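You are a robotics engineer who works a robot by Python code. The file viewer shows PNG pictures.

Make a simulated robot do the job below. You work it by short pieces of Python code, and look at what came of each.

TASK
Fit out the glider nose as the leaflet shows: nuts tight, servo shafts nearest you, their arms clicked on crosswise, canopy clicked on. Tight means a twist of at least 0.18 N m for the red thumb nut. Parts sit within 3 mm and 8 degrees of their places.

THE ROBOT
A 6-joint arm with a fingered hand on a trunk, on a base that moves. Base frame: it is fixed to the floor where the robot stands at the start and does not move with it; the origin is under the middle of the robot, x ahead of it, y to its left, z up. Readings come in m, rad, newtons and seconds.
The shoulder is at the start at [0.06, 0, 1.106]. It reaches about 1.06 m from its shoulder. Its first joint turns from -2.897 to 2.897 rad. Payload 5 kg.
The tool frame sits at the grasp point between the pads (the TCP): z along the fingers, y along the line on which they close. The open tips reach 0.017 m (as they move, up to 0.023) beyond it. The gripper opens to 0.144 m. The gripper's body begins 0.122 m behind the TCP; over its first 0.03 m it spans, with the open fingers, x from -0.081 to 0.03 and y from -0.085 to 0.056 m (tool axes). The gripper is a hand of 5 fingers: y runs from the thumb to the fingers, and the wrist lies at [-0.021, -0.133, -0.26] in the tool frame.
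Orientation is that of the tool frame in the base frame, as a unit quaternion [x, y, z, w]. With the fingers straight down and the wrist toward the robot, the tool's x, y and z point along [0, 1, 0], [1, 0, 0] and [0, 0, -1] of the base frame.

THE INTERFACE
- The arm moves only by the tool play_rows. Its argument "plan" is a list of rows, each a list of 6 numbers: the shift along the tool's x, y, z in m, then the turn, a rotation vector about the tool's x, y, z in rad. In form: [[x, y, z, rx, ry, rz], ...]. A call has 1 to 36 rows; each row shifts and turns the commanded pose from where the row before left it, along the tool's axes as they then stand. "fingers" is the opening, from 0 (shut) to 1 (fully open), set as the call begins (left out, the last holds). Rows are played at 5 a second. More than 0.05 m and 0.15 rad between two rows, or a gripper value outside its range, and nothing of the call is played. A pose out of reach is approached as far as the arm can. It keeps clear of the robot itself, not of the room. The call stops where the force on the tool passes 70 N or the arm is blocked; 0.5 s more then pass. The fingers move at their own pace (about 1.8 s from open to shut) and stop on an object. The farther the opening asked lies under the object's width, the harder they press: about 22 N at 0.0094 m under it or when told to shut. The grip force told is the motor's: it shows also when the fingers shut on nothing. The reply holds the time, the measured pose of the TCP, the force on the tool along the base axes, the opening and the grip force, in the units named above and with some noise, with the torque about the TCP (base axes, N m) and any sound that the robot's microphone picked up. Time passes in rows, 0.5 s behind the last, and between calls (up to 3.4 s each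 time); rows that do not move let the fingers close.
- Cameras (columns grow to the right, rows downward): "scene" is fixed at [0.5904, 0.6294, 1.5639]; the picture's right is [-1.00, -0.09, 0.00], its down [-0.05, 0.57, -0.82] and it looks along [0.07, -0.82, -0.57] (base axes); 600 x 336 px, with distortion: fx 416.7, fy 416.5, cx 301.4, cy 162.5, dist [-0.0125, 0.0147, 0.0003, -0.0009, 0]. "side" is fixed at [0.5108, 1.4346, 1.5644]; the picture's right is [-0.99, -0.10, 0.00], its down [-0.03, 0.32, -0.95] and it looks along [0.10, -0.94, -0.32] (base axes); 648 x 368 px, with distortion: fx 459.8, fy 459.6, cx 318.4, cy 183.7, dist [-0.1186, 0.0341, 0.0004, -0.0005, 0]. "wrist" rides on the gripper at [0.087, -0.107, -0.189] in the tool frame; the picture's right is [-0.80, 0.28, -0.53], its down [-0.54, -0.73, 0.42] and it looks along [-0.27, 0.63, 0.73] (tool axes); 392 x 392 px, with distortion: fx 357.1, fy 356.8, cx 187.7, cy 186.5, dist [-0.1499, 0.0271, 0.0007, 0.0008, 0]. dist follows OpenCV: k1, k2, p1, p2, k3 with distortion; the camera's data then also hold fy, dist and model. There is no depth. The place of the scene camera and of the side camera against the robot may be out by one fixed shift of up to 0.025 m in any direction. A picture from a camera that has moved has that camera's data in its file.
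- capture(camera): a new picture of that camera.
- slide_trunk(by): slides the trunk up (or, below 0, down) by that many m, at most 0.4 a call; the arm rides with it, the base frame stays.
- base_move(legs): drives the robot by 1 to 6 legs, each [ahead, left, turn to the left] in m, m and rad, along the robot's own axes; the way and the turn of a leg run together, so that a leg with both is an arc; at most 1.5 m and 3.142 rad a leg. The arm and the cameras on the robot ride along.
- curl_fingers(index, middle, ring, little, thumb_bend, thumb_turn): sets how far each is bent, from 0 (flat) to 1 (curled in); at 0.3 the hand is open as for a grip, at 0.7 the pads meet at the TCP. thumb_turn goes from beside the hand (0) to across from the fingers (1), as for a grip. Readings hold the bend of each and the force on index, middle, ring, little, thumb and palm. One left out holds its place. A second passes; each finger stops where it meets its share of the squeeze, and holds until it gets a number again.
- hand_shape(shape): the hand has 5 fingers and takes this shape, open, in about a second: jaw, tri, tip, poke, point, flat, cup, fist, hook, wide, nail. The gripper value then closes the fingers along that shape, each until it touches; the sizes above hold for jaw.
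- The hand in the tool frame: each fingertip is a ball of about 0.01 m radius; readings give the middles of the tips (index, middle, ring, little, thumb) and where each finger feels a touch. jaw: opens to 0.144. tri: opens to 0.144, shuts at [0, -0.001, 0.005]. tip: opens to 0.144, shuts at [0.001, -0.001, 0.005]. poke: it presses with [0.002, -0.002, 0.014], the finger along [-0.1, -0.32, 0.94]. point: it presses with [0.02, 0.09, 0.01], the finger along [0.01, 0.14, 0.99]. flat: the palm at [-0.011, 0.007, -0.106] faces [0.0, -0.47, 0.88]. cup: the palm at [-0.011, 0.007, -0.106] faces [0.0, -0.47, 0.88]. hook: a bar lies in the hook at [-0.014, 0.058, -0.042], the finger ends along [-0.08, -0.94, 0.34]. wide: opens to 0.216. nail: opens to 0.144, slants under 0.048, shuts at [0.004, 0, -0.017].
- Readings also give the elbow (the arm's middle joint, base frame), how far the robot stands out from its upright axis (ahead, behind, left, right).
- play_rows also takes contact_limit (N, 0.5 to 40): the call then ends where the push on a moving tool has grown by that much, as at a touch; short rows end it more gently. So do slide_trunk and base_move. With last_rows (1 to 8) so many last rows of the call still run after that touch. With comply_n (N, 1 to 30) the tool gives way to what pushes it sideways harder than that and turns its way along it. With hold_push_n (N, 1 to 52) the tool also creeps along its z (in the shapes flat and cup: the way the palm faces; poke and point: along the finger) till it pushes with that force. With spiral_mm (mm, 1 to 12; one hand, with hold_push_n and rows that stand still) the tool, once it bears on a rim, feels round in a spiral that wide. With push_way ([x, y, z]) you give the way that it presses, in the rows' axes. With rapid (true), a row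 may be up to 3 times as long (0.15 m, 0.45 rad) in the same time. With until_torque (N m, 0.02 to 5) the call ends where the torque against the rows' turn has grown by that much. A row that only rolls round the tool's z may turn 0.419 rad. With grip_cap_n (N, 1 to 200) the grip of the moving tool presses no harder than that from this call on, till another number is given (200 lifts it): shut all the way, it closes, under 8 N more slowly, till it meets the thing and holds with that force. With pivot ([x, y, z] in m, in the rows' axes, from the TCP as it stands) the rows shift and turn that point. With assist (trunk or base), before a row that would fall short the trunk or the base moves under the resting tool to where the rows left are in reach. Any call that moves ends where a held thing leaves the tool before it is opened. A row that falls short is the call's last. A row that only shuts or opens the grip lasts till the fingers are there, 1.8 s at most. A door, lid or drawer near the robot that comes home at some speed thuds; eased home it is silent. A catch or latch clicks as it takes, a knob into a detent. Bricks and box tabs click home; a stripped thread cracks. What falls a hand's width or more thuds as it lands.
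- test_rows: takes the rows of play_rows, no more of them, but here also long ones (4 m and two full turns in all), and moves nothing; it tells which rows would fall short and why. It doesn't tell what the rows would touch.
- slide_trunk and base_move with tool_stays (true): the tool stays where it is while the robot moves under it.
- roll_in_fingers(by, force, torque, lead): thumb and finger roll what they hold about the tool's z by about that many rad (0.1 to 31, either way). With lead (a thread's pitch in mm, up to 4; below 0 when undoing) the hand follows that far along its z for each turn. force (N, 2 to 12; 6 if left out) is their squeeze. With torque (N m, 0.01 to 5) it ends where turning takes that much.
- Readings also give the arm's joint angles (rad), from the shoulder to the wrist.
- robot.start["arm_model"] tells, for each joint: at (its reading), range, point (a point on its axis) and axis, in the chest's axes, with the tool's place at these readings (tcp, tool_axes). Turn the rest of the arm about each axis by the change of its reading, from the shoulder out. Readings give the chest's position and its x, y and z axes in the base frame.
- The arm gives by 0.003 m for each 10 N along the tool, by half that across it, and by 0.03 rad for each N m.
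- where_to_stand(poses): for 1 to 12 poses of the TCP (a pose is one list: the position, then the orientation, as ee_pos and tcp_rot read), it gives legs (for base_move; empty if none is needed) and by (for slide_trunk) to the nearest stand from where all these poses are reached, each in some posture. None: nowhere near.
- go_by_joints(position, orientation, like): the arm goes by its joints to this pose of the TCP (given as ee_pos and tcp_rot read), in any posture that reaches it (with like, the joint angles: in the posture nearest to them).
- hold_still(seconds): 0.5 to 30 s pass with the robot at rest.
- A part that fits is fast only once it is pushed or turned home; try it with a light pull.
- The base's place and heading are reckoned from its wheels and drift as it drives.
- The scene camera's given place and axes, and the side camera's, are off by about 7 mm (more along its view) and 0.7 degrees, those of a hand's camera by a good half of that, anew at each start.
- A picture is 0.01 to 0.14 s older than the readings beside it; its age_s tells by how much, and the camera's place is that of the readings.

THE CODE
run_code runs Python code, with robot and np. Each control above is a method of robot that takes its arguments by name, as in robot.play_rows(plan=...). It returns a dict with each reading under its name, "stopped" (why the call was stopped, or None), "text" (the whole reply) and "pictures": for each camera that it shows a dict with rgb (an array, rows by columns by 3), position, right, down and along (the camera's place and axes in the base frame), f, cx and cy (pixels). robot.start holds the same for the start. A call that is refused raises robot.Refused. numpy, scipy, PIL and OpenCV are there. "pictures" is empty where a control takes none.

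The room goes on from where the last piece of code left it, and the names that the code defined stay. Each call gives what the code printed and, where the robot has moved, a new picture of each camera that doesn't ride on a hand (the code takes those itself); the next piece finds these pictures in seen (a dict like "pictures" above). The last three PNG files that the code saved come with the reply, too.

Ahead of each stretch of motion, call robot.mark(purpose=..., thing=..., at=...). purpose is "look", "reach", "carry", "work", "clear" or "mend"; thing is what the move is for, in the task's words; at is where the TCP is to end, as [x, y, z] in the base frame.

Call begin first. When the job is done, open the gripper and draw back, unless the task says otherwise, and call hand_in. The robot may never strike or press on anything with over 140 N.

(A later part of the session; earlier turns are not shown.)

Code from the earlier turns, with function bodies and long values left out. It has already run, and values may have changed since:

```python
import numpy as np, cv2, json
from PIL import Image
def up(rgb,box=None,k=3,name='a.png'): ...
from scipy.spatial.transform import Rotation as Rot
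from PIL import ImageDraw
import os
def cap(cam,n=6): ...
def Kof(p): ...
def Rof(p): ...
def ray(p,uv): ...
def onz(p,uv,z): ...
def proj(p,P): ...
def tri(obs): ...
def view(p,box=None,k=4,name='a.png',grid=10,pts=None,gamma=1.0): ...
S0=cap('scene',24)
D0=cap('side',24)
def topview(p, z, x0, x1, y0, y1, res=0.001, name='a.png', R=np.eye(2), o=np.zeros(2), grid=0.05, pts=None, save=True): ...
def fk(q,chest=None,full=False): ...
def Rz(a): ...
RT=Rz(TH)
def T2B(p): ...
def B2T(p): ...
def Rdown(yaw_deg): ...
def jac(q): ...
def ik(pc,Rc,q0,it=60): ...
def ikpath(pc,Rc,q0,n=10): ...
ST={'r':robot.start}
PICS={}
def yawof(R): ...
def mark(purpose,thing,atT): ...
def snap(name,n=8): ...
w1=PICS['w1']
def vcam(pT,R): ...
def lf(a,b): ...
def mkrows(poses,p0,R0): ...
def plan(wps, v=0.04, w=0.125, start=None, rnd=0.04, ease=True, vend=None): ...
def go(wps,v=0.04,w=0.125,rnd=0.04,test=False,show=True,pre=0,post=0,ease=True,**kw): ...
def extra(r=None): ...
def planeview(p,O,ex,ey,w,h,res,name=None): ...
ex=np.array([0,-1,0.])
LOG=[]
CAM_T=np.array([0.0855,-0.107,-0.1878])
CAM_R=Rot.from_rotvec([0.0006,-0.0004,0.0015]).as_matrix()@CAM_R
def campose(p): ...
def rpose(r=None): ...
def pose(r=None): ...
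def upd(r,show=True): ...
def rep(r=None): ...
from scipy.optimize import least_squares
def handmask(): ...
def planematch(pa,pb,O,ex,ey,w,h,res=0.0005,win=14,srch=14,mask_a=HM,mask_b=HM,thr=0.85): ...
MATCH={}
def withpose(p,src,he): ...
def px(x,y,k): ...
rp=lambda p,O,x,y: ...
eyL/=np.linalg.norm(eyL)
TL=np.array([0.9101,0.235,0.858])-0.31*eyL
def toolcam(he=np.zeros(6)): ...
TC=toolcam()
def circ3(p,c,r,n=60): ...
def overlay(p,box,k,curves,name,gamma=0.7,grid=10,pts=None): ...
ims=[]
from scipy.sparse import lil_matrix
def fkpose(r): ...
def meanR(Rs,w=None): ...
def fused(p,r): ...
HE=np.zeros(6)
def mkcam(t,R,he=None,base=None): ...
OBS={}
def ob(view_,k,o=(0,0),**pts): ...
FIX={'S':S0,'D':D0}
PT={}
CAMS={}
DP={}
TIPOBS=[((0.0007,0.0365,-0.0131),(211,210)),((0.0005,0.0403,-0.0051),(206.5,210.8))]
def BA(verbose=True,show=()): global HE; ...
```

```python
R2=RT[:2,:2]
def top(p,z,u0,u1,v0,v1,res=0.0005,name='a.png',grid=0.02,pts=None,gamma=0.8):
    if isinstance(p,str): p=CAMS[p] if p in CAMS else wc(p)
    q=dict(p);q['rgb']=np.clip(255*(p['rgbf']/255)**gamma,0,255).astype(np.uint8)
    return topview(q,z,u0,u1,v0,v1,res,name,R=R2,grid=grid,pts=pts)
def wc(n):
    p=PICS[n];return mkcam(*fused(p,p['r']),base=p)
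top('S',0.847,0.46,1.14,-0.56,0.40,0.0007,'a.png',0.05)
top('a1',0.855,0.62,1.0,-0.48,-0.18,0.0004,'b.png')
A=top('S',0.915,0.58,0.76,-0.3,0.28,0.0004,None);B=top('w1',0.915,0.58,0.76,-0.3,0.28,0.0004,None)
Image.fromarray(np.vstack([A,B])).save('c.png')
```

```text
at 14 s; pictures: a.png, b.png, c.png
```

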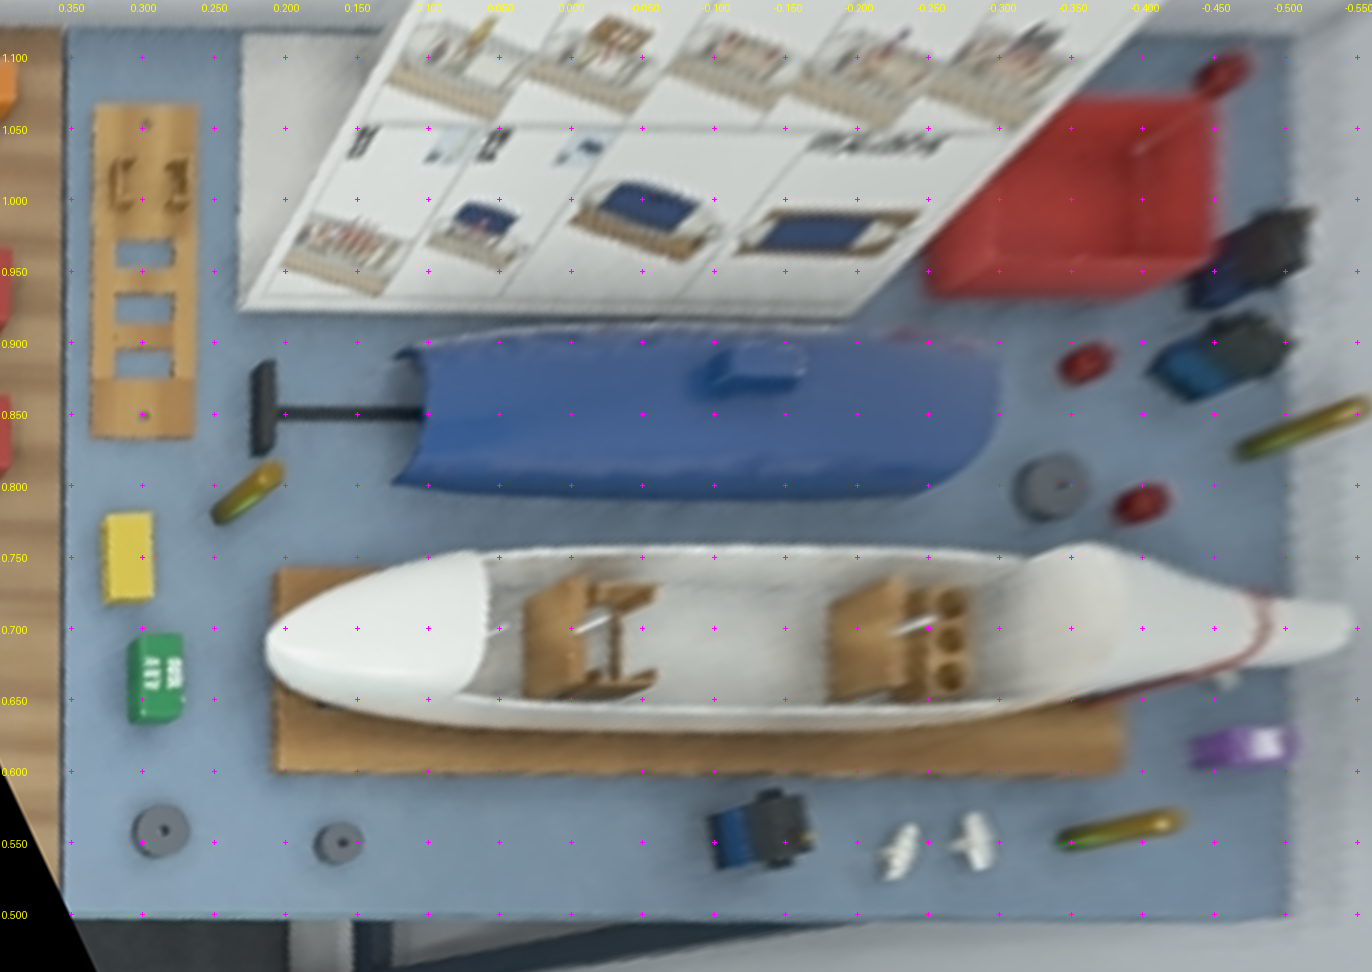

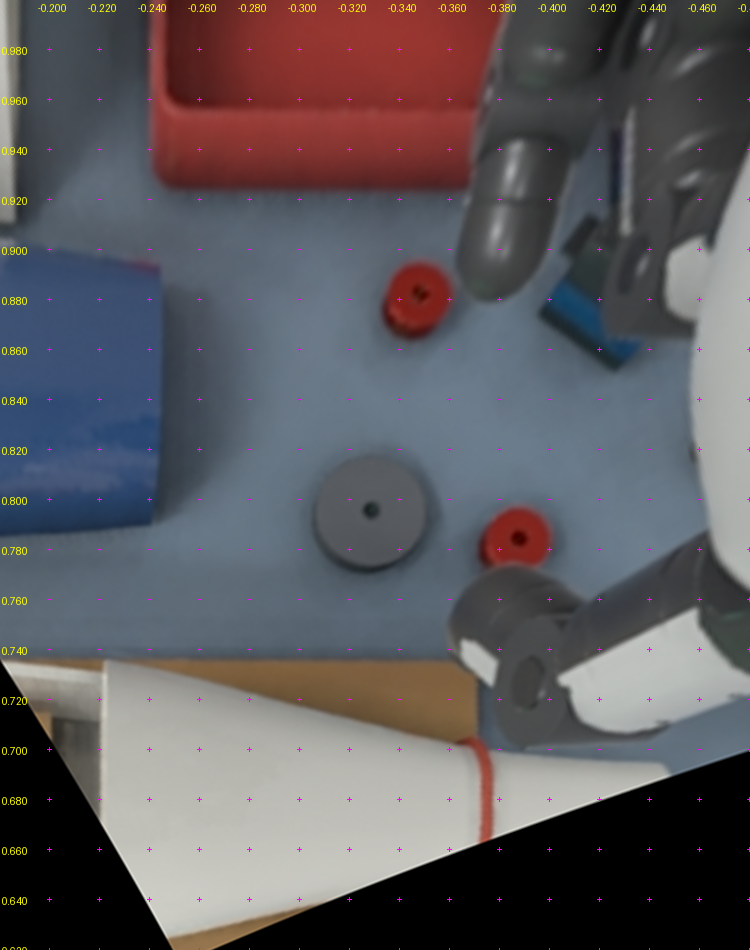

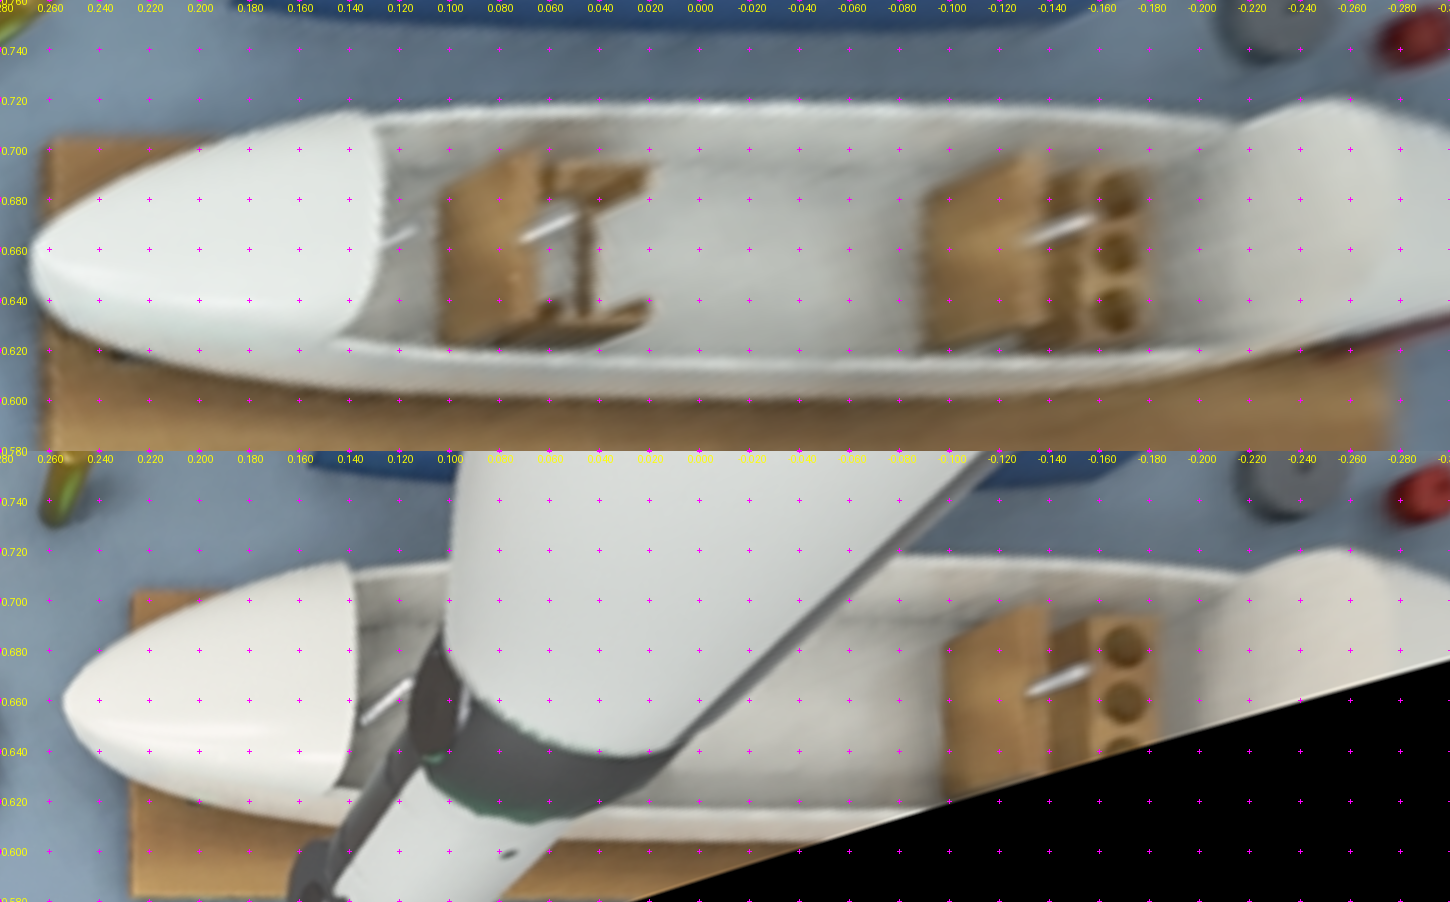

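```python
def sideview(p,x=0.0,y0=-0.11,y1=0.11,z0=-0.14,z1=0.03,res=0.0004,name=None,grid=0.02,gamma=0.6):
    c=toolcam(HE);ys=np.arange(y0,y1,res);zs=np.arange(z0,z1,res);Y,Z=np.meshgrid(ys,zs);P=np.c_[np.full(Y.size,x),Y.ravel(),Z.ravel()]
    uv=proj(c,P);Xc=(P-c['position'])@Rof(c);uv[(Xc[:,2]<0.01)|(np.hypot(Xc[:,0],Xc[:,1])>1.1*Xc[:,2])]=-10;uv=uv.reshape(len(zs),len(ys),2).astype(np.float32)
    im=Image.fromarray(cv2.remap(np.clip(255*(p['rgbf']/255)**gamma,0,255).astype(np.uint8),uv[...,0],uv[...,1],cv2.INTER_CUBIC));d=ImageDraw.Draw(im)
    for z in np.arange(np.ceil(z0/grid)*grid,z1,grid):
        d.text((2,(z-z0)/res-5),'%.3f'%z,fill=(255,255,0))
        for y in np.arange(np.ceil(y0/grid)*grid,y1,grid):
            c_,r_=(y-y0)/res,(z-z0)/res;d.line([(c_-2,r_),(c_+2,r_)],fill=(255,0,255));d.line([(c_,r_-2),(c_,r_+2)],fill=(255,0,255))
    for y in np.arange(np.ceil(y0/grid)*grid,y1,grid): d.text(((y-y0)/res-12,2),'%.3f'%y,fill=(255,255,0))
    for i in (0,4):
        t=p['r']['fingertips'][i];c_,r_=(t[1]-y0)/res,(t[2]-z0)/res;d.ellipse([c_-.01/res,r_-.01/res,c_+.01/res,r_+.01/res],outline=(0,255,0))
    if name: im.save(name)
    return im
Image.fromarray(np.hstack([sideview(PICS[n]) for n in('w1','l1','a1')])).save('a.png')
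S1=cap('scene',8);D1=cap('side',8)
view(S1,(310,30,400,120),8,'b.png');view(D1,(320,100,400,180),8,'c.png')
```

```text
at 14 s; pictures: a.png, b.png, c.png
```

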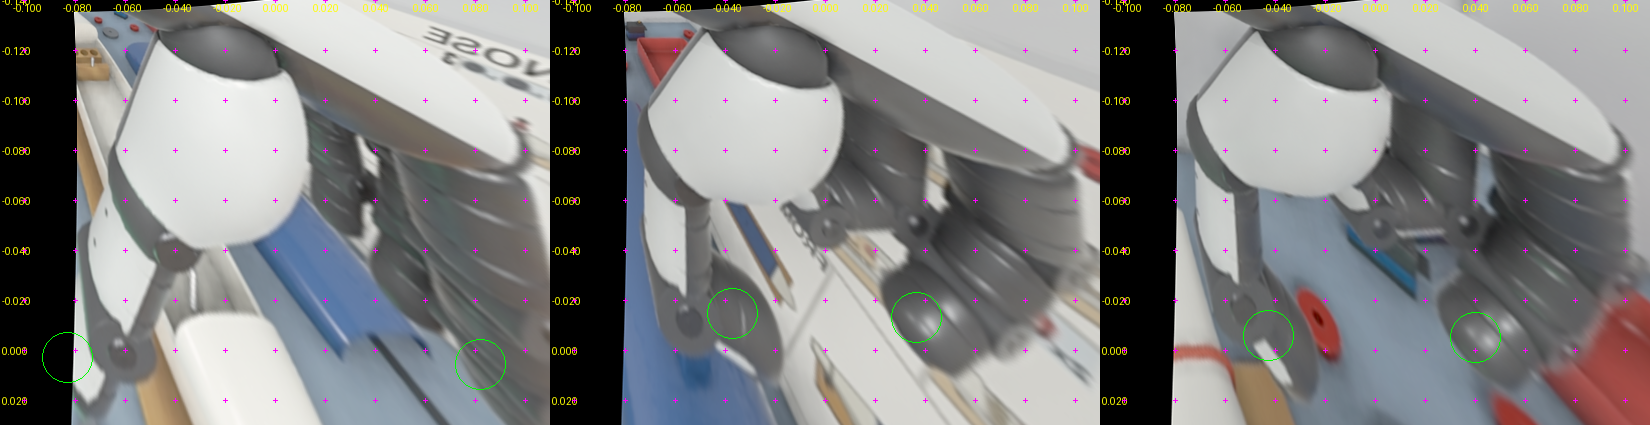

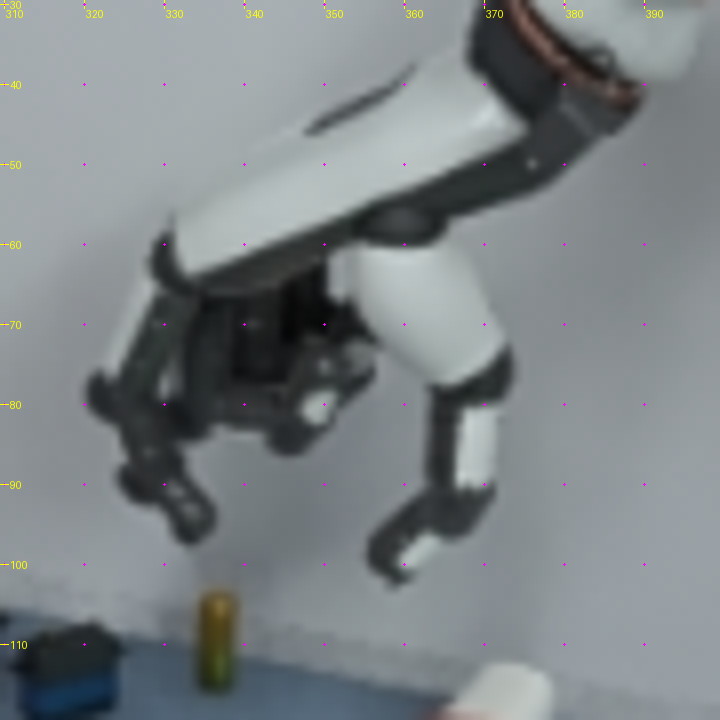

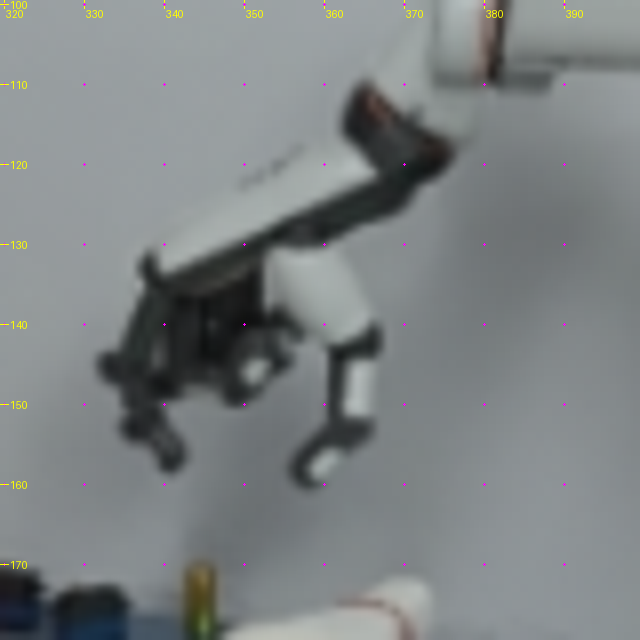

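```python
def upd(r,show=True):
    ST['r']=r
    c=robot.capture(camera='wrist')['pictures']['wrist'];ST['pose']=fused(c,r)
    LOG.append((rpose(r),campose(c),fkpose(r)))
    if show: rep(r)
    return r
LOG.clear()
def rep(r=None):
    r=r or ST['r'];p,R=ST['pose']
    print('t%.1f T'%r['t'],B2T(p),'yaw %.1f'%yawof(R),'z',B2T(R[:,2])[:2].round(3),'F',B2T(r['ft_force']).round(1),'Tq',B2T(r['ft_torque']).round(2),'w',r['grip_width'],'gf',r['gripper_force'],'ff',r.get('finger forces'),'STOP:'+str(r['stopped']) if r['stopped'] else '')
    keys=('t:','ee_pos','tcp_rot','ft_','grip_width','gripper_force','shape','bend','finger forces','fingertips','joint angles','elbow','trunk travel','robot x','stands out','chest ','joints allow')
    e=[l for l in r['text'].split('\n') if not l.startswith(keys)]
    if e: print('   ',e)
def tips(r=None):
    r=r or ST['r'];print('tips',r['fingertips'][0],r['fingertips'][4],'mid',r['fingertips'][1])
def fo(w): return float(np.clip(w/0.144,0,1))
mark('reach','large ballast disc',[0.7955,-0.328,0.862])
upd(robot.hand_shape(shape='tip'))
r=go([([0.7955,-0.328,0.95],Rdown(0)),([0.7955,-0.328,0.895],None)],v=0.025,fingers=fo(0.058));tips()
p=snap('a2');view(p,None,2.5,'a.png',20)
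view(cap('scene',8),(290,70,380,160),8,'b.png')
top('a2',0.855,0.72,0.92,-0.44,-0.24,0.00025,'c.png')
```

```text
t15.3 T [ 0.7213 -0.2978  1.0204] yaw 0.0 z [ 0.001 -0.   ] F [-0.1  0.6 -0.2] Tq [0.02 0.02 0.01] w 0.1378 gf 0.0 ff [0.0, 0.0, 0.0, 0.0, 0.0, 0.0] 
t17.5 T [ 0.7942 -0.3301  0.894 ] yaw -0.0 z [-0.001  0.001] F [-0.1  0.2 -0.7] Tq [0.02 0.03 0.  ] w 0.0565 gf 0.0 ff [0.1, 0.0, 0.0, 0.0, 0.0, 0.0] 
tips [-0.0002, 0.038, 0.0061] [0.0005, -0.0419, 0.0041] mid [-0.0126, -0.0056, -0.0666]
at 17 s; pictures: scene, side, a.png, b.png, c.png
```

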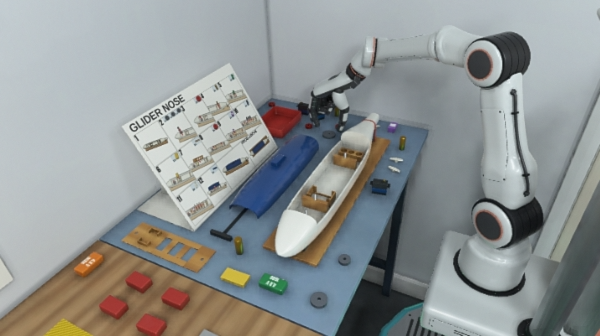

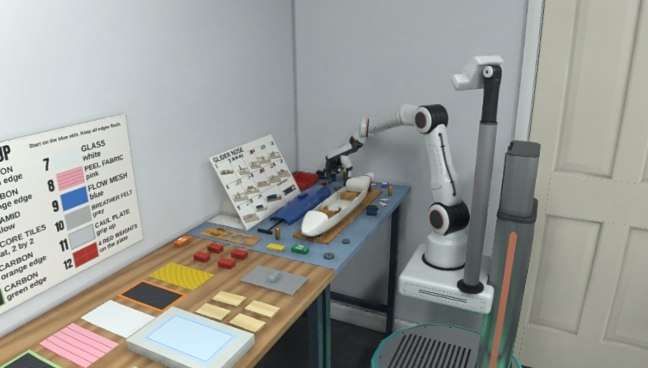

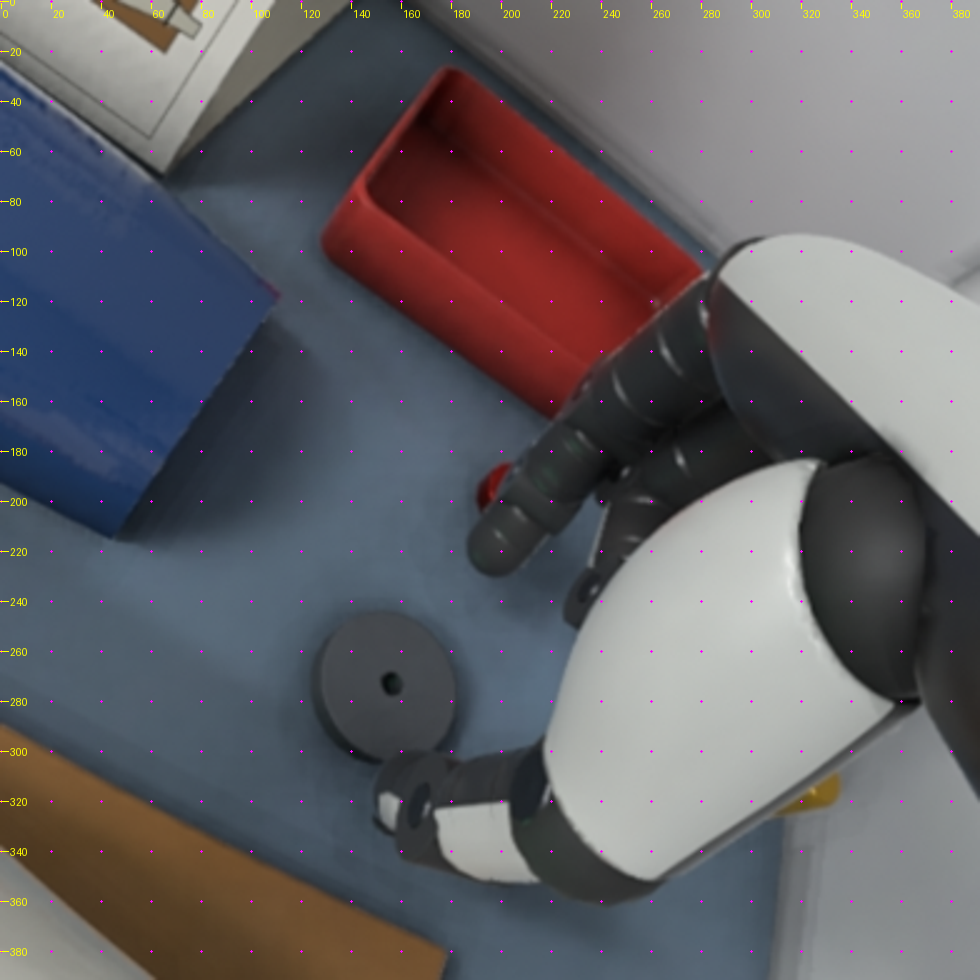

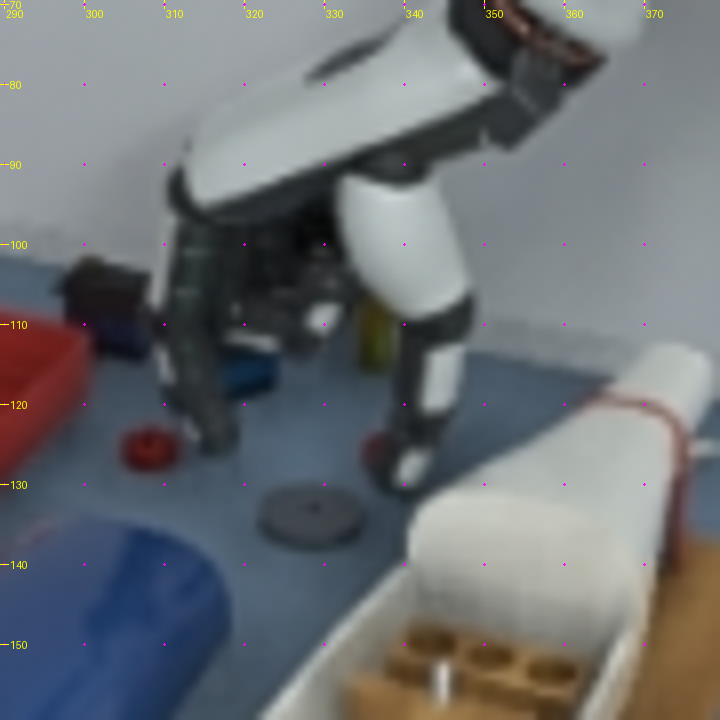

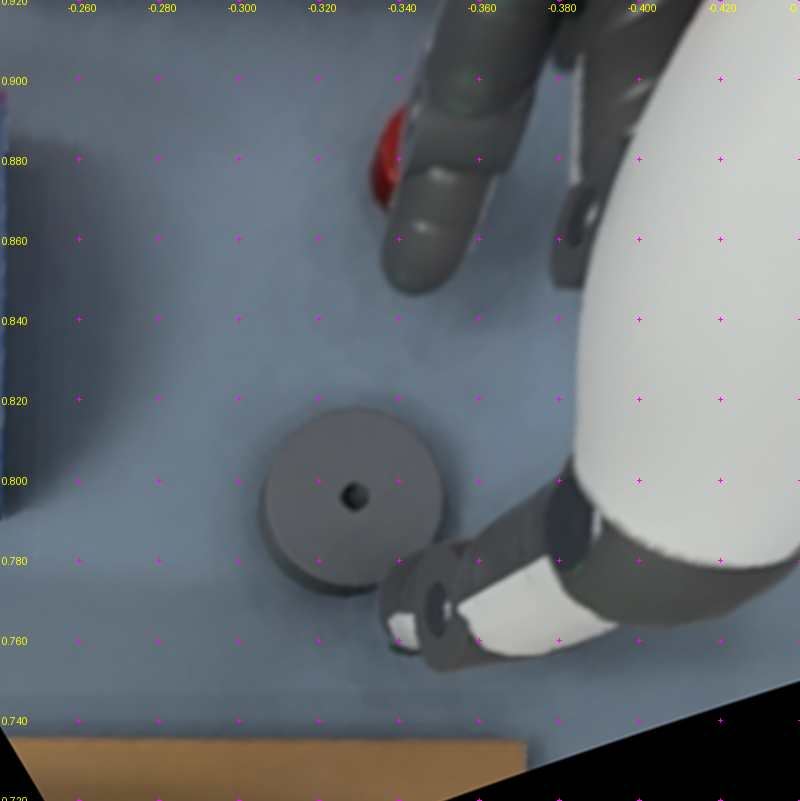

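```python
r=go([([0.7975,-0.329,0.875],Rdown(0)),([0.7975,-0.329,0.853],None)],v=0.004,rnd=0,ease=False,contact_limit=2.5);tips();print(r['text'])
p=snap('a3');view(p,(100,150,300,392),4,'a.png',20)
```

```text
t19.2 T [ 0.7988 -0.3286  0.8784] yaw -0.0 z [ 0.001 -0.001] F [-0.9 -0.8  0.4] Tq [-0.01  0.01  0.  ] w 0.0586 gf 0.1 ff [0.0, 0.1, 0.0, 0.0, 0.1, 0.0] STOP:stopped in row 6: the force on the tool changed by as much as was asked; the commanded pose now lies on the row's line, as far along as the tool got
    ["stopped in row 6: the force on the tool changed by as much as was asked; the commanded pose now lies on the row's line, as far along as the tool got"]
tips [-0.0004, 0.0391, 0.0056] [-0.0005, -0.0403, 0.0039] mid [-0.0126, -0.0056, -0.0666]
t: 19.2
ee_pos: [0.6332, -0.5875, 0.8781]
tcp_rot: [0.822, 0.57, 0.0, 0.0]
ft_force: [-1.1, -0.4, 0.4]
ft_torque: [-0.01, 0.01, 0.0]
grip_width: 0.0586
gripper_force: 0.1
shape: tip
bend: [0.53, 0.93, 0.95, 0.96, 0.54, 1.0]
finger forces: [0.0, 0.1, 0.0, 0.0, 0.1, 0.0]
fingertips: [[-0.0004, 0.0391, 0.0056], [-0.0126, -0.0056, -0.0666], [-0.0348, -0.01, -0.0784], [-0.0518, -0.012, -0.0881], [-0.0005, -0.0403, 0.0039]]
joint angles: [0.6, 0.271, 0.0, 1.688, 0.344, 0.819, -1.159]
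elbow: [0.2717, -0.2373, 1.2572]
joints allow a turn about the tool's z of: [0.349, -1.396]
trunk travel left (down, up): [-0.337, 0.253]
robot x, y, heading: [0.142, -0.1086, -0.359]
stands out: [0.702, 0.319, 0.319, 0.365]
chest position: [0.1425, -0.1081, 0.9273]
chest axes: [[0.936, -0.352, -0.0009], [0.352, 0.936, 0.0004], [0.0007, -0.0007, 1.0]]
stopped in row 6: the force on the tool changed by as much as was asked; the commanded pose now lies on the row's line, as far along as the tool got
at 19 s; pictures: scene, side, a.png
```

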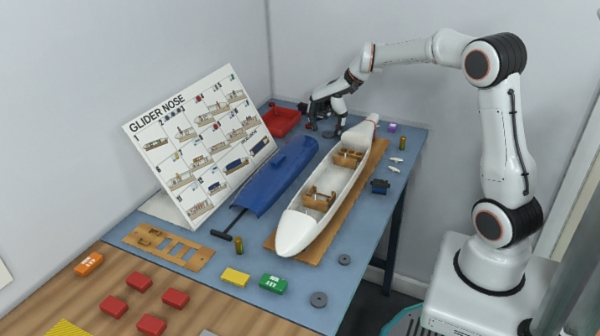

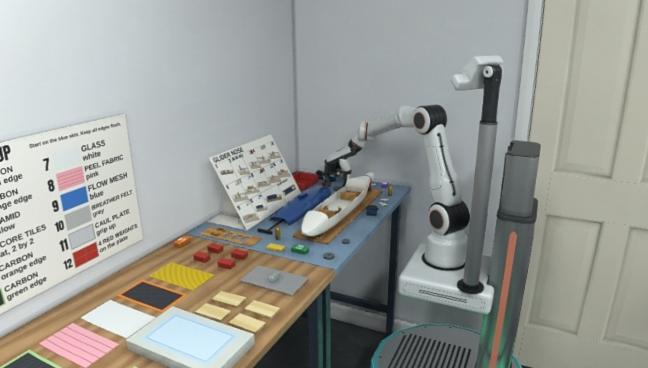

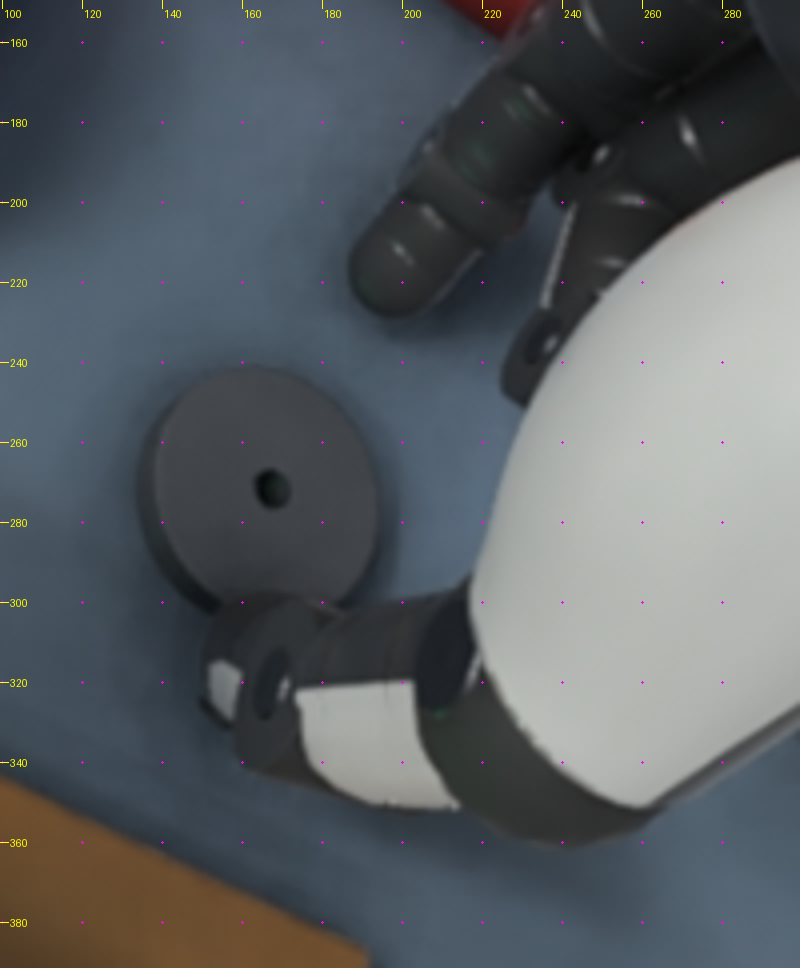

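```python
def rel(dT,n=None,v=0.004,R=None,show=True,post=0,pre=0,**kw):
    p0,R0=pose();d=T2B(dT);n=n or max(1,int(np.ceil(np.linalg.norm(d)/v-1e-6)))
    rv=np.zeros(3) if R is None else Rot.from_matrix(R@R0.T).as_rotvec()
    ps=[(p0+d*s,Rot.from_rotvec(rv*s).as_matrix()@R0) for s in np.linspace(0,1,n+1)[1:]]
    return upd(robot.play_rows(plan=[[0.]*6]*pre+mkrows(ps,p0,R0)+[[0.]*6]*post,**kw),show)
r=rel([-0.001,0,-0.026],v=0.003,contact_limit=4);tips();print({k:v for k,v in r.items() if 'touch' in k or 'feel' in k})
p=snap('a4');view(p,(100,150,300,392),4,'a.png',20)
```

```text
t20.3 T [ 0.7989 -0.3285  0.8783] yaw -0.0 z [ 0.001 -0.001] F [-0.1  0.5  1.2] Tq [ 0.03 -0.03  0.01] w 0.0585 gf 0.1 ff [0.6, 0.0, 0.0, 0.0, 0.3, 0.1] STOP:stopped in row 3: the force on the tool changed by as much as was asked; the commanded pose now lies on the row's line, as far along as the tool got
    ['touch: [[0.005, 0.0419, 0.0188], -, -, -, [0.004, -0.0321, 0.0101]]', "stopped in row 3: the force on the tool changed by as much as was asked; the commanded pose now lies on the row's line, as far along as the tool got"]
tips [-0.0004, 0.0391, 0.0056] [-0.0005, -0.0403, 0.0039] mid [-0.0126, -0.0056, -0.0666]
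{'touch': [[0.005, 0.0419, 0.0188], None, None, None, [0.004, -0.0321, 0.0101]]}
at 20 s; pictures: scene, side, a.png
```

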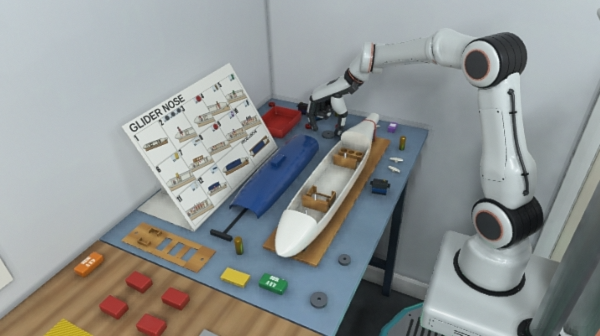

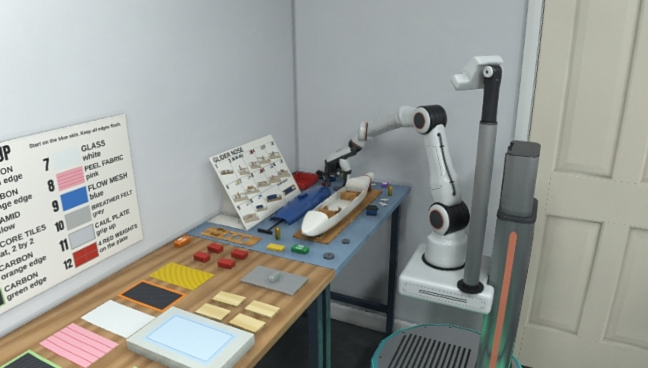

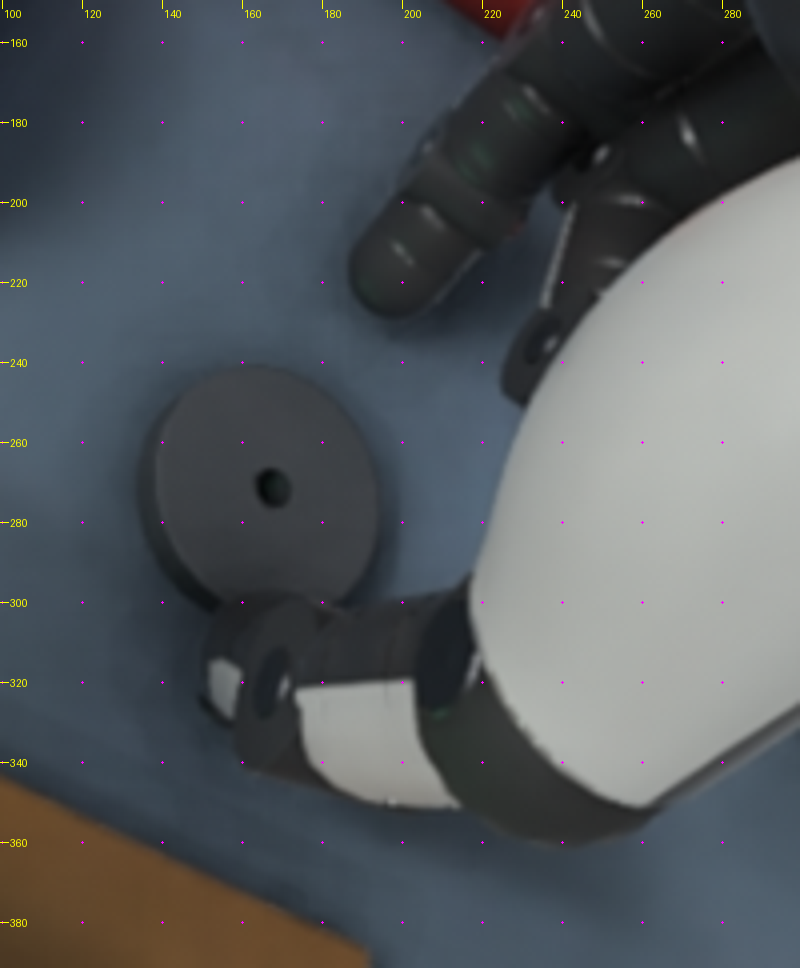

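```python
import inspect
a2,a4=PICS['a2'],PICS['a4']
ob('a2',2.5,discL=(392,684),lBR=(164,177))
ob('a4',4,(100,150),discL=(274,488))
TIPOBS=[((0.0007,0.0365,-0.0131),(211,210)),((0.0005,0.0403,-0.0051),(206.5,210.8)),((-0.0004,0.0391,0.0056),(197.7,217.3)),((0.009,0.0822,0.0056),(204.5,171)),
        ((0.0011,-0.0369,-0.0147),(182.7,302.7)),((0.0,-0.0424,-0.0057),(174.5,313.5))]
ZC={'discL':(0.863+0.008,0.0015),'discM':(0.871,0.0015),'discS':(0.871,0.0015),'lBL':(0.864,0.003),'trC1':(0.866,0.002),'trC3':(0.866,0.002),'tabFR':(0.863,0.002)}
TIPSIG=2.0
from scipy.optimize._numdiff import approx_derivative,group_columns
def BA(verbose=True,show=()):
    global HE
    from collections import Counter
    cnt=Counter(n for v,n in OBS);names=sorted(n for n in cnt if cnt[n]>=2);views=sorted({v for v,n in OBS if cnt[n]>=2})
    base={v:(fused(PICS[v],PICS[v]['r']) if v not in FIX else None) for v in views}
    def cam(v,d,he):
        if v in FIX:
            q={k:FIX[v][k] for k in('f','fy','cx','cy','dist')};C=Rot.from_rotvec(d[3:]).as_matrix()@Rof(FIX[v]);q.update(position=FIX[v]['position']+d[:3],right=C[:,0],down=C[:,1],along=C[:,2]);return q
        t,R=base[v];return mkcam(t+d[:3],Rot.from_rotvec(d[3:]).as_matrix()@R,he)
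    c0={v:cam(v,DP.get(v,np.zeros(6)),HE) for v in views}
    X0=np.array([T2B(PT[n]) if n in PT else tri([(c0[v],OBS[v,n]) for v in views if (v,n) in OBS])[0] for n in names])
    idx={v:[i for i,n in enumerate(names) if (v,n) in OBS] for v in views};uv={v:np.array([OBS[v,names[i]] for i in idx[v]]) for v in views}
    sg={v:np.array([0.2 if names[i].startswith('m') else 0.4 for i in idx[v]])[:,None] for v in views}
    nv=len(views);zi=[i for i,n in enumerate(names) if n in ZC];zc=np.array([ZC[names[i]] for i in zi])
    def res(x):
        he=x[:6];D=x[6:6+6*nv].reshape(nv,6);X=x[6+6*nv:].reshape(-1,3);out=[]
        for v,d in zip(views,D):
            e=((proj(cam(v,d,he),X[idx[v]])-uv[v])/sg[v]);nr2=(e**2).sum(1,keepdims=True);out.append((e*np.sqrt(2/(np.sqrt(1+nr2/2.25)+1))).ravel())
            out.append(d/(np.r_[[0.02]*3,[0.015]*3] if v in FIX else np.r_[[0.0006]*3,[0.0013]*3]))
        out.append((X[zi,2]-zc[:,0])/zc[:,1])
        out.append(np.r_[he[:3]@CAM_R,he[3:]]/np.r_[0.004,0.004,0.02,[0.006]*3])
        out.append(((proj(toolcam(he),[t for t,u in TIPOBS])-[u for t,u in TIPOBS])/TIPSIG).ravel())
        return np.concatenate(out)
    x0=np.r_[HE,np.concatenate([DP.get(v,np.zeros(6)) for v in views]),X0.ravel()]
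    Sp=lil_matrix((len(res(x0)),len(x0)),dtype=int);r_=0
    for j,v in enumerate(views):
        for i in idx[v]:
            Sp[r_:r_+2,:6]=1;Sp[r_:r_+2,6+6*j:12+6*j]=1;Sp[r_:r_+2,6+6*nv+3*i:9+6*nv+3*i]=1;r_+=2
        Sp[r_:r_+6,6+6*j:12+6*j]=1;r_+=6
    for i in zi: Sp[r_,8+6*nv+3*i]=1;r_+=1
    Sp[r_:,:6]=1
    Sp=Sp.tocsc();g=group_columns(Sp);x=x0
    for it in range(20):
        f=res(x);Jm=approx_derivative(res,x,abs_step=1e-7,method='2-point',sparsity=(Sp,g)).toarray();H=Jm.T@Jm
        dx=-np.linalg.solve(H+np.eye(len(x))*1,Jm.T@f);s_=1
        while s_>0.01 and (res(x+s_*dx)**2).sum()>(f**2).sum(): s_/=2
        x=x+s_*dx
        if np.abs(dx).max()<2e-5: break
    sd=np.sqrt(np.diag(np.linalg.inv(H+np.eye(len(x)))))
    HE=x[:6];X=x[6+6*nv:].reshape(-1,3)
    for j,v in enumerate(views): DP[v]=x[6+6*j:12+6*j];CAMS[v]=dict(FIX[v] if v in FIX else PICS[v]);CAMS[v].update(cam(v,DP[v],HE))
    for i,n in enumerate(names): PT[n]=B2T(X[i])
    print('HE',HE,'sd',sd[:6],'chi2',(res(x)**2).sum().round(1),'dof',len(f)-len(x))
    for i,n in enumerate(names):
        if n.startswith('m'): continue
        er={v:round(float(np.linalg.norm(proj(CAMS[v],X[i])[0]-OBS[v,n])),1) for v in views if (v,n) in OBS}
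        if verbose or n in show or max(er.values())>1.5: print('%7s'%n,PT[n],(1000*sd[6+6*nv+3*i:9+6*nv+3*i]).round(1),er if (verbose or max(er.values())>1.0) else '')
del OBS['D','lBR']
BA();print(HE[:3]@CAM_R,DP['S'],DP['D']);print((proj(toolcam(HE),[t for t,u in TIPOBS])-[u for t,u in TIPOBS]).round(1))
```

```text
HE [ 0.0087 -0.0115 -0.0116 -0.0002  0.0076 -0.0027] sd [0.001  0.0013 0.0017 0.0024 0.0021 0.002 ] chi2 40.2 dof 105
  discL [ 0.7847 -0.321   0.8705] [0.9 1.2 1.3] {'S': 0.0, 'a1': 0.2, 'a2': 0.2, 'a4': 0.4, 'w1': 0.2}
  discM [0.545  0.2965 0.8712] [1.2 1.4 1.2] {'D': 0.1, 'S': 0.2, 'w1': 0.1}
  discS [0.537  0.1737 0.8711] [1.2 1.3 1.3] {'D': 0.1, 'S': 0.1, 'w1': 0.0}
  foam1 [0.7613 0.3082 0.8754] [1.8 1.6 2.3] {'S': 0.4, 'w1': 0.2}
  foam2 [0.7062 0.3051 0.8729] [1.6 1.6 2.4] {'S': 0.7, 'w1': 0.3}
  foam3 [0.7035 0.3332 0.8728] [1.6 1.5 2.2] {'S': 0.1, 'w1': 0.1}
  foam4 [0.7618 0.3358 0.8728] [1.8 1.6 2.2] {'S': 0.3, 'w1': 0.2}
     h1 [ 0.6754 -0.1695  0.923 ] [ 1.2 23.8 16.6] {'S': 0.3, 'w1': 0.1}
     h2 [ 0.6565 -0.1835  0.9136] [ 1.3 25.7 18.1] {'S': 0.1, 'w1': 0.1}
    lBL [0.9084 0.2407 0.8646] [2.  1.8 1.7] {'D': 0.2, 'S': 0.3, 'w1': 0.3}
    lBR [ 0.9016 -0.1797  0.8679] [1.2 1.4 1.7] {'S': 0.3, 'a1': 0.1, 'a2': 0.1, 'l2': 0.4}
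   nut1 [ 0.8692 -0.3392  0.8731] [1.3 1.6 1.9] {'D': 0.2, 'S': 0.3, 'a1': 0.0, 'w1': 0.3}
   nut2 [ 0.772  -0.3784  0.8727] [1.1 1.8 2.1] {'S': 0.1, 'a1': 0.1, 'w1': 0.1}
   nut3 [ 1.0767 -0.4494  0.8647] [ 5.6 29.1 16.6] {'S': 0.0, 'l1': 0.0}
  slugA [0.7661 0.2518 0.9072] [1.6 1.6 1.8] {'D': 0.2, 'S': 0.9, 'w1': 0.3}
  slugB [ 0.5413 -0.3324  0.9084] [ 2.3 10.3  5.5] {'D': 0.0, 'S': 0.0}
  slugC [ 0.8074 -0.4484  0.9136] [ 1.7 16.1  7.4] {'D': 0.1, 'S': 0.0}
  studN [0.6526 0.1293 0.938 ] [1.3 2.9 3.6] {'S': 0.1, 'w1': 0.1}
  studR [ 0.649  -0.1138  0.954 ] [ 1.1 19.6 14.1] {'S': 0.4, 'w1': 0.2}
  tabFR [ 0.4882 -0.4908  0.863 ] [2.5 5.5 1.9] {'D': 0.0, 'S': 0.0}
   trC1 [0.8211 0.2717 0.8645] [1.7 1.5 1.4] {'D': 0.1, 'S': 0.4, 'w1': 0.2}
   trC2 [0.8198 0.3427 0.865 ] [2.1 1.7 2.2] {'S': 0.0, 'w1': 0.0}
   trC3 [1.0493 0.3402 0.8665] [2.7 1.8 1.5] {'D': 0.1, 'S': 0.0, 'w1': 0.0}
   trC4 [1.0486 0.2703 0.8659] [3.2 2.4 2.6] {'S': 0.1, 'w1': 0.0}
   trH1 [0.8329 0.308  0.8671] [2.1 1.8 2.3] {'S': 0.2, 'w1': 0.1}
   trH2 [1.0366 0.305  0.8657] [3.2 2.2 2.5] {'S': 0.1, 'w1': 0.1}
[-0.004  -0.0013 -0.0181] [-0.0075 -0.0018  0.0203  0.0041 -0.022   0.0093] [-0.0087 -0.0065  0.0167  0.0059 -0.0116  0.    ]
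[[ 0.2  0.2]
 [-0.2 -0.3]
 [ 1.1  0.2]
 [-1.1  0.6]
 [-0.  -0.5]
 [-0.7  0.1]]
at 20 s; pictures: none, as the robot has not moved
```

```python
mark('mend','large ballast disc',[0.786,-0.321,0.878])
r=go([([0.797,-0.3275,0.888],Rdown(0)),([0.7865,-0.3213,0.888],None),([0.7865,-0.3213,0.883],None)],v=0.007,rnd=0.004,ease=False)
p=snap('a5');top('a5',0.871,0.72,0.86,-0.39,-0.25,0.0002,'b.png',grid=0.01)
view(p,(100,150,300,392),4,'a.png',20)
```

```text
t21.5 T [ 0.7869 -0.3228  0.8831] yaw -0.0 z [ 0.001 -0.001] F [-0.2  0.   1. ] Tq [0.01 0.   0.  ] w 0.0585 gf 0.0 ff [0.0, 0.0, 0.0, 0.0, 0.0, 0.2]
at 21 s; pictures: scene, side, b.png, a.png
```

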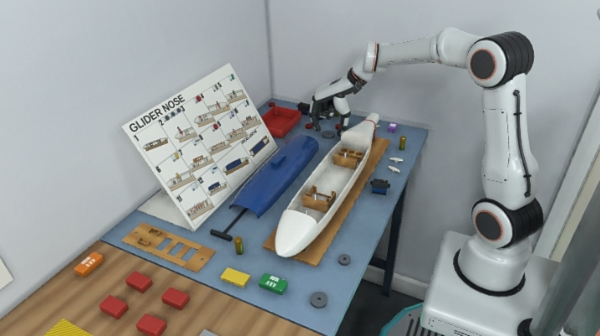

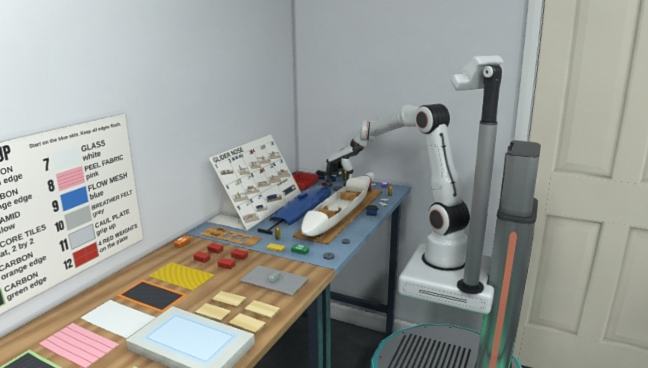

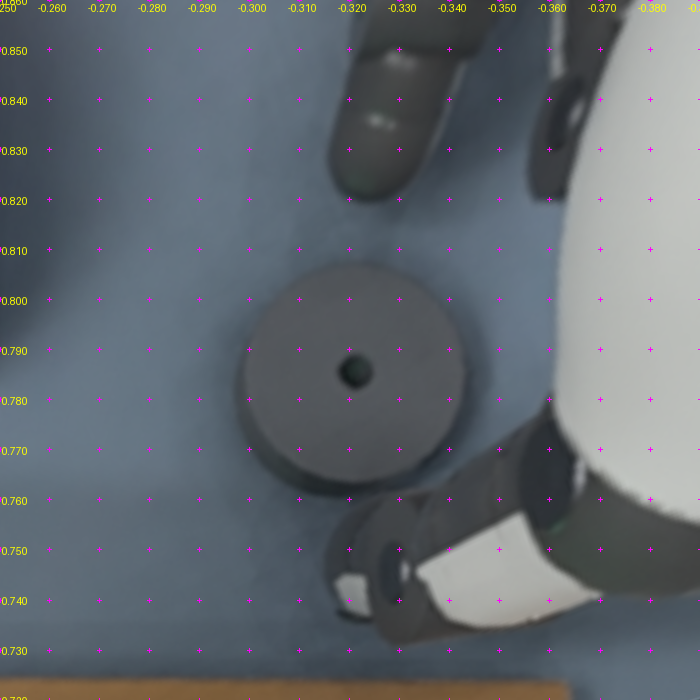

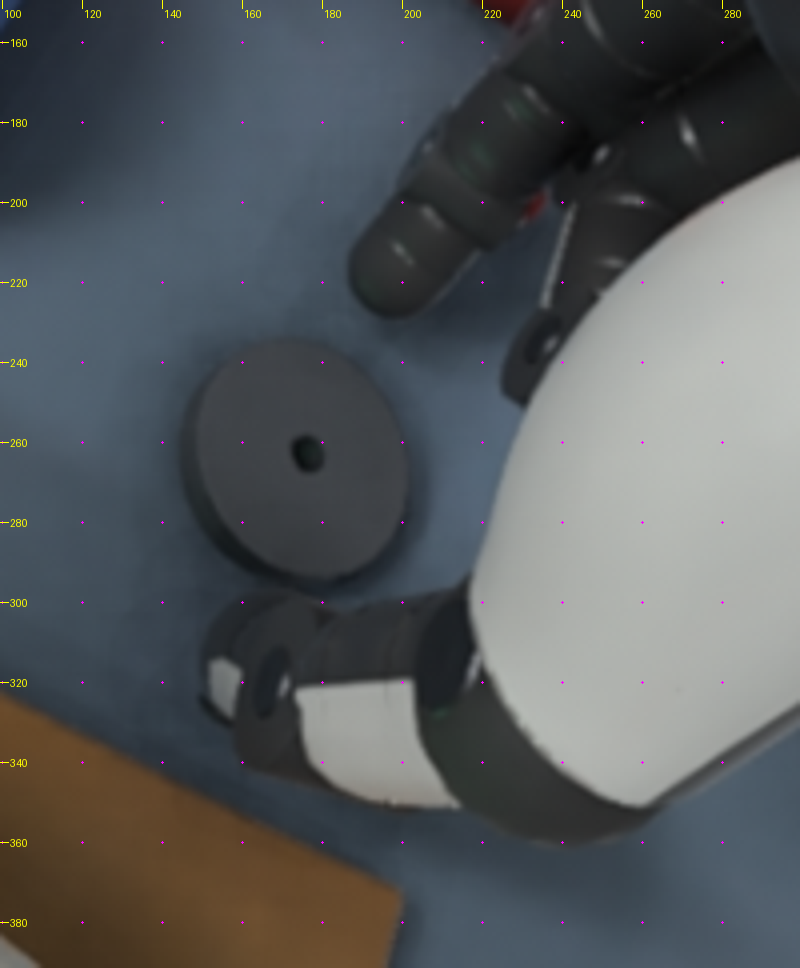

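```python
mark('reach','large ballast disc',[0.7875,-0.3222,0.878])
r=rel([0.0006,0.0006,-0.0045],n=2,show=False)
r=upd(robot.play_rows(plan=[[0.]*6]*3,hold_push_n=4));tips()
r=upd(robot.play_rows(plan=[[0.]*6]*6,fingers=0.0,hold_push_n=4,grip_cap_n=10));tips()
p=snap('a6');view(p,(100,150,300,392),4,'a.png',20,gamma=0.7)
view(cap('scene',8),(300,100,360,150),12,'b.png',gamma=0.7)
```

```text
t23.1 T [ 0.7864 -0.3203  0.877 ] yaw -0.1 z [0.005 0.   ] F [0.6 0.3 5. ] Tq [-0.01 -0.06  0.08] w 0.0585 gf 0.1 ff [3.2, 0.1, 0.0, 0.0, 2.0, 0.0] 
    ['mean force: [0.31, -0.26, 3.33]', 'touch: [[0.0039, 0.0424, 0.0179], -, -, -, [0.0052, -0.0447, 0.0165]]']
tips [-0.0004, 0.0391, 0.0056] [0.0001, -0.0394, 0.0044] mid [-0.0126, -0.0056, -0.0666]
t24.8 T [ 0.7868 -0.3207  0.8772] yaw -0.1 z [ 0.005 -0.   ] F [ 0.  -1.5  2.7] Tq [-0.02 -0.05 -0.05] w 0.0392 gf 4.9 ff [5.2, 0.1, 0.1, 0.1, 3.4, 0.0] 
    ['mean force: [0.58, -0.24, 3.81]', 'touch: [[0.0021, 0.0243, 0.0116], -, -, -, [0.0001, -0.0231, 0.01]]']
tips [0.0001, 0.0278, 0.0057] [0.0, -0.0312, 0.0039] mid [-0.0122, -0.0066, -0.0743]
at 25 s; pictures: scene, side, a.png, b.png
```

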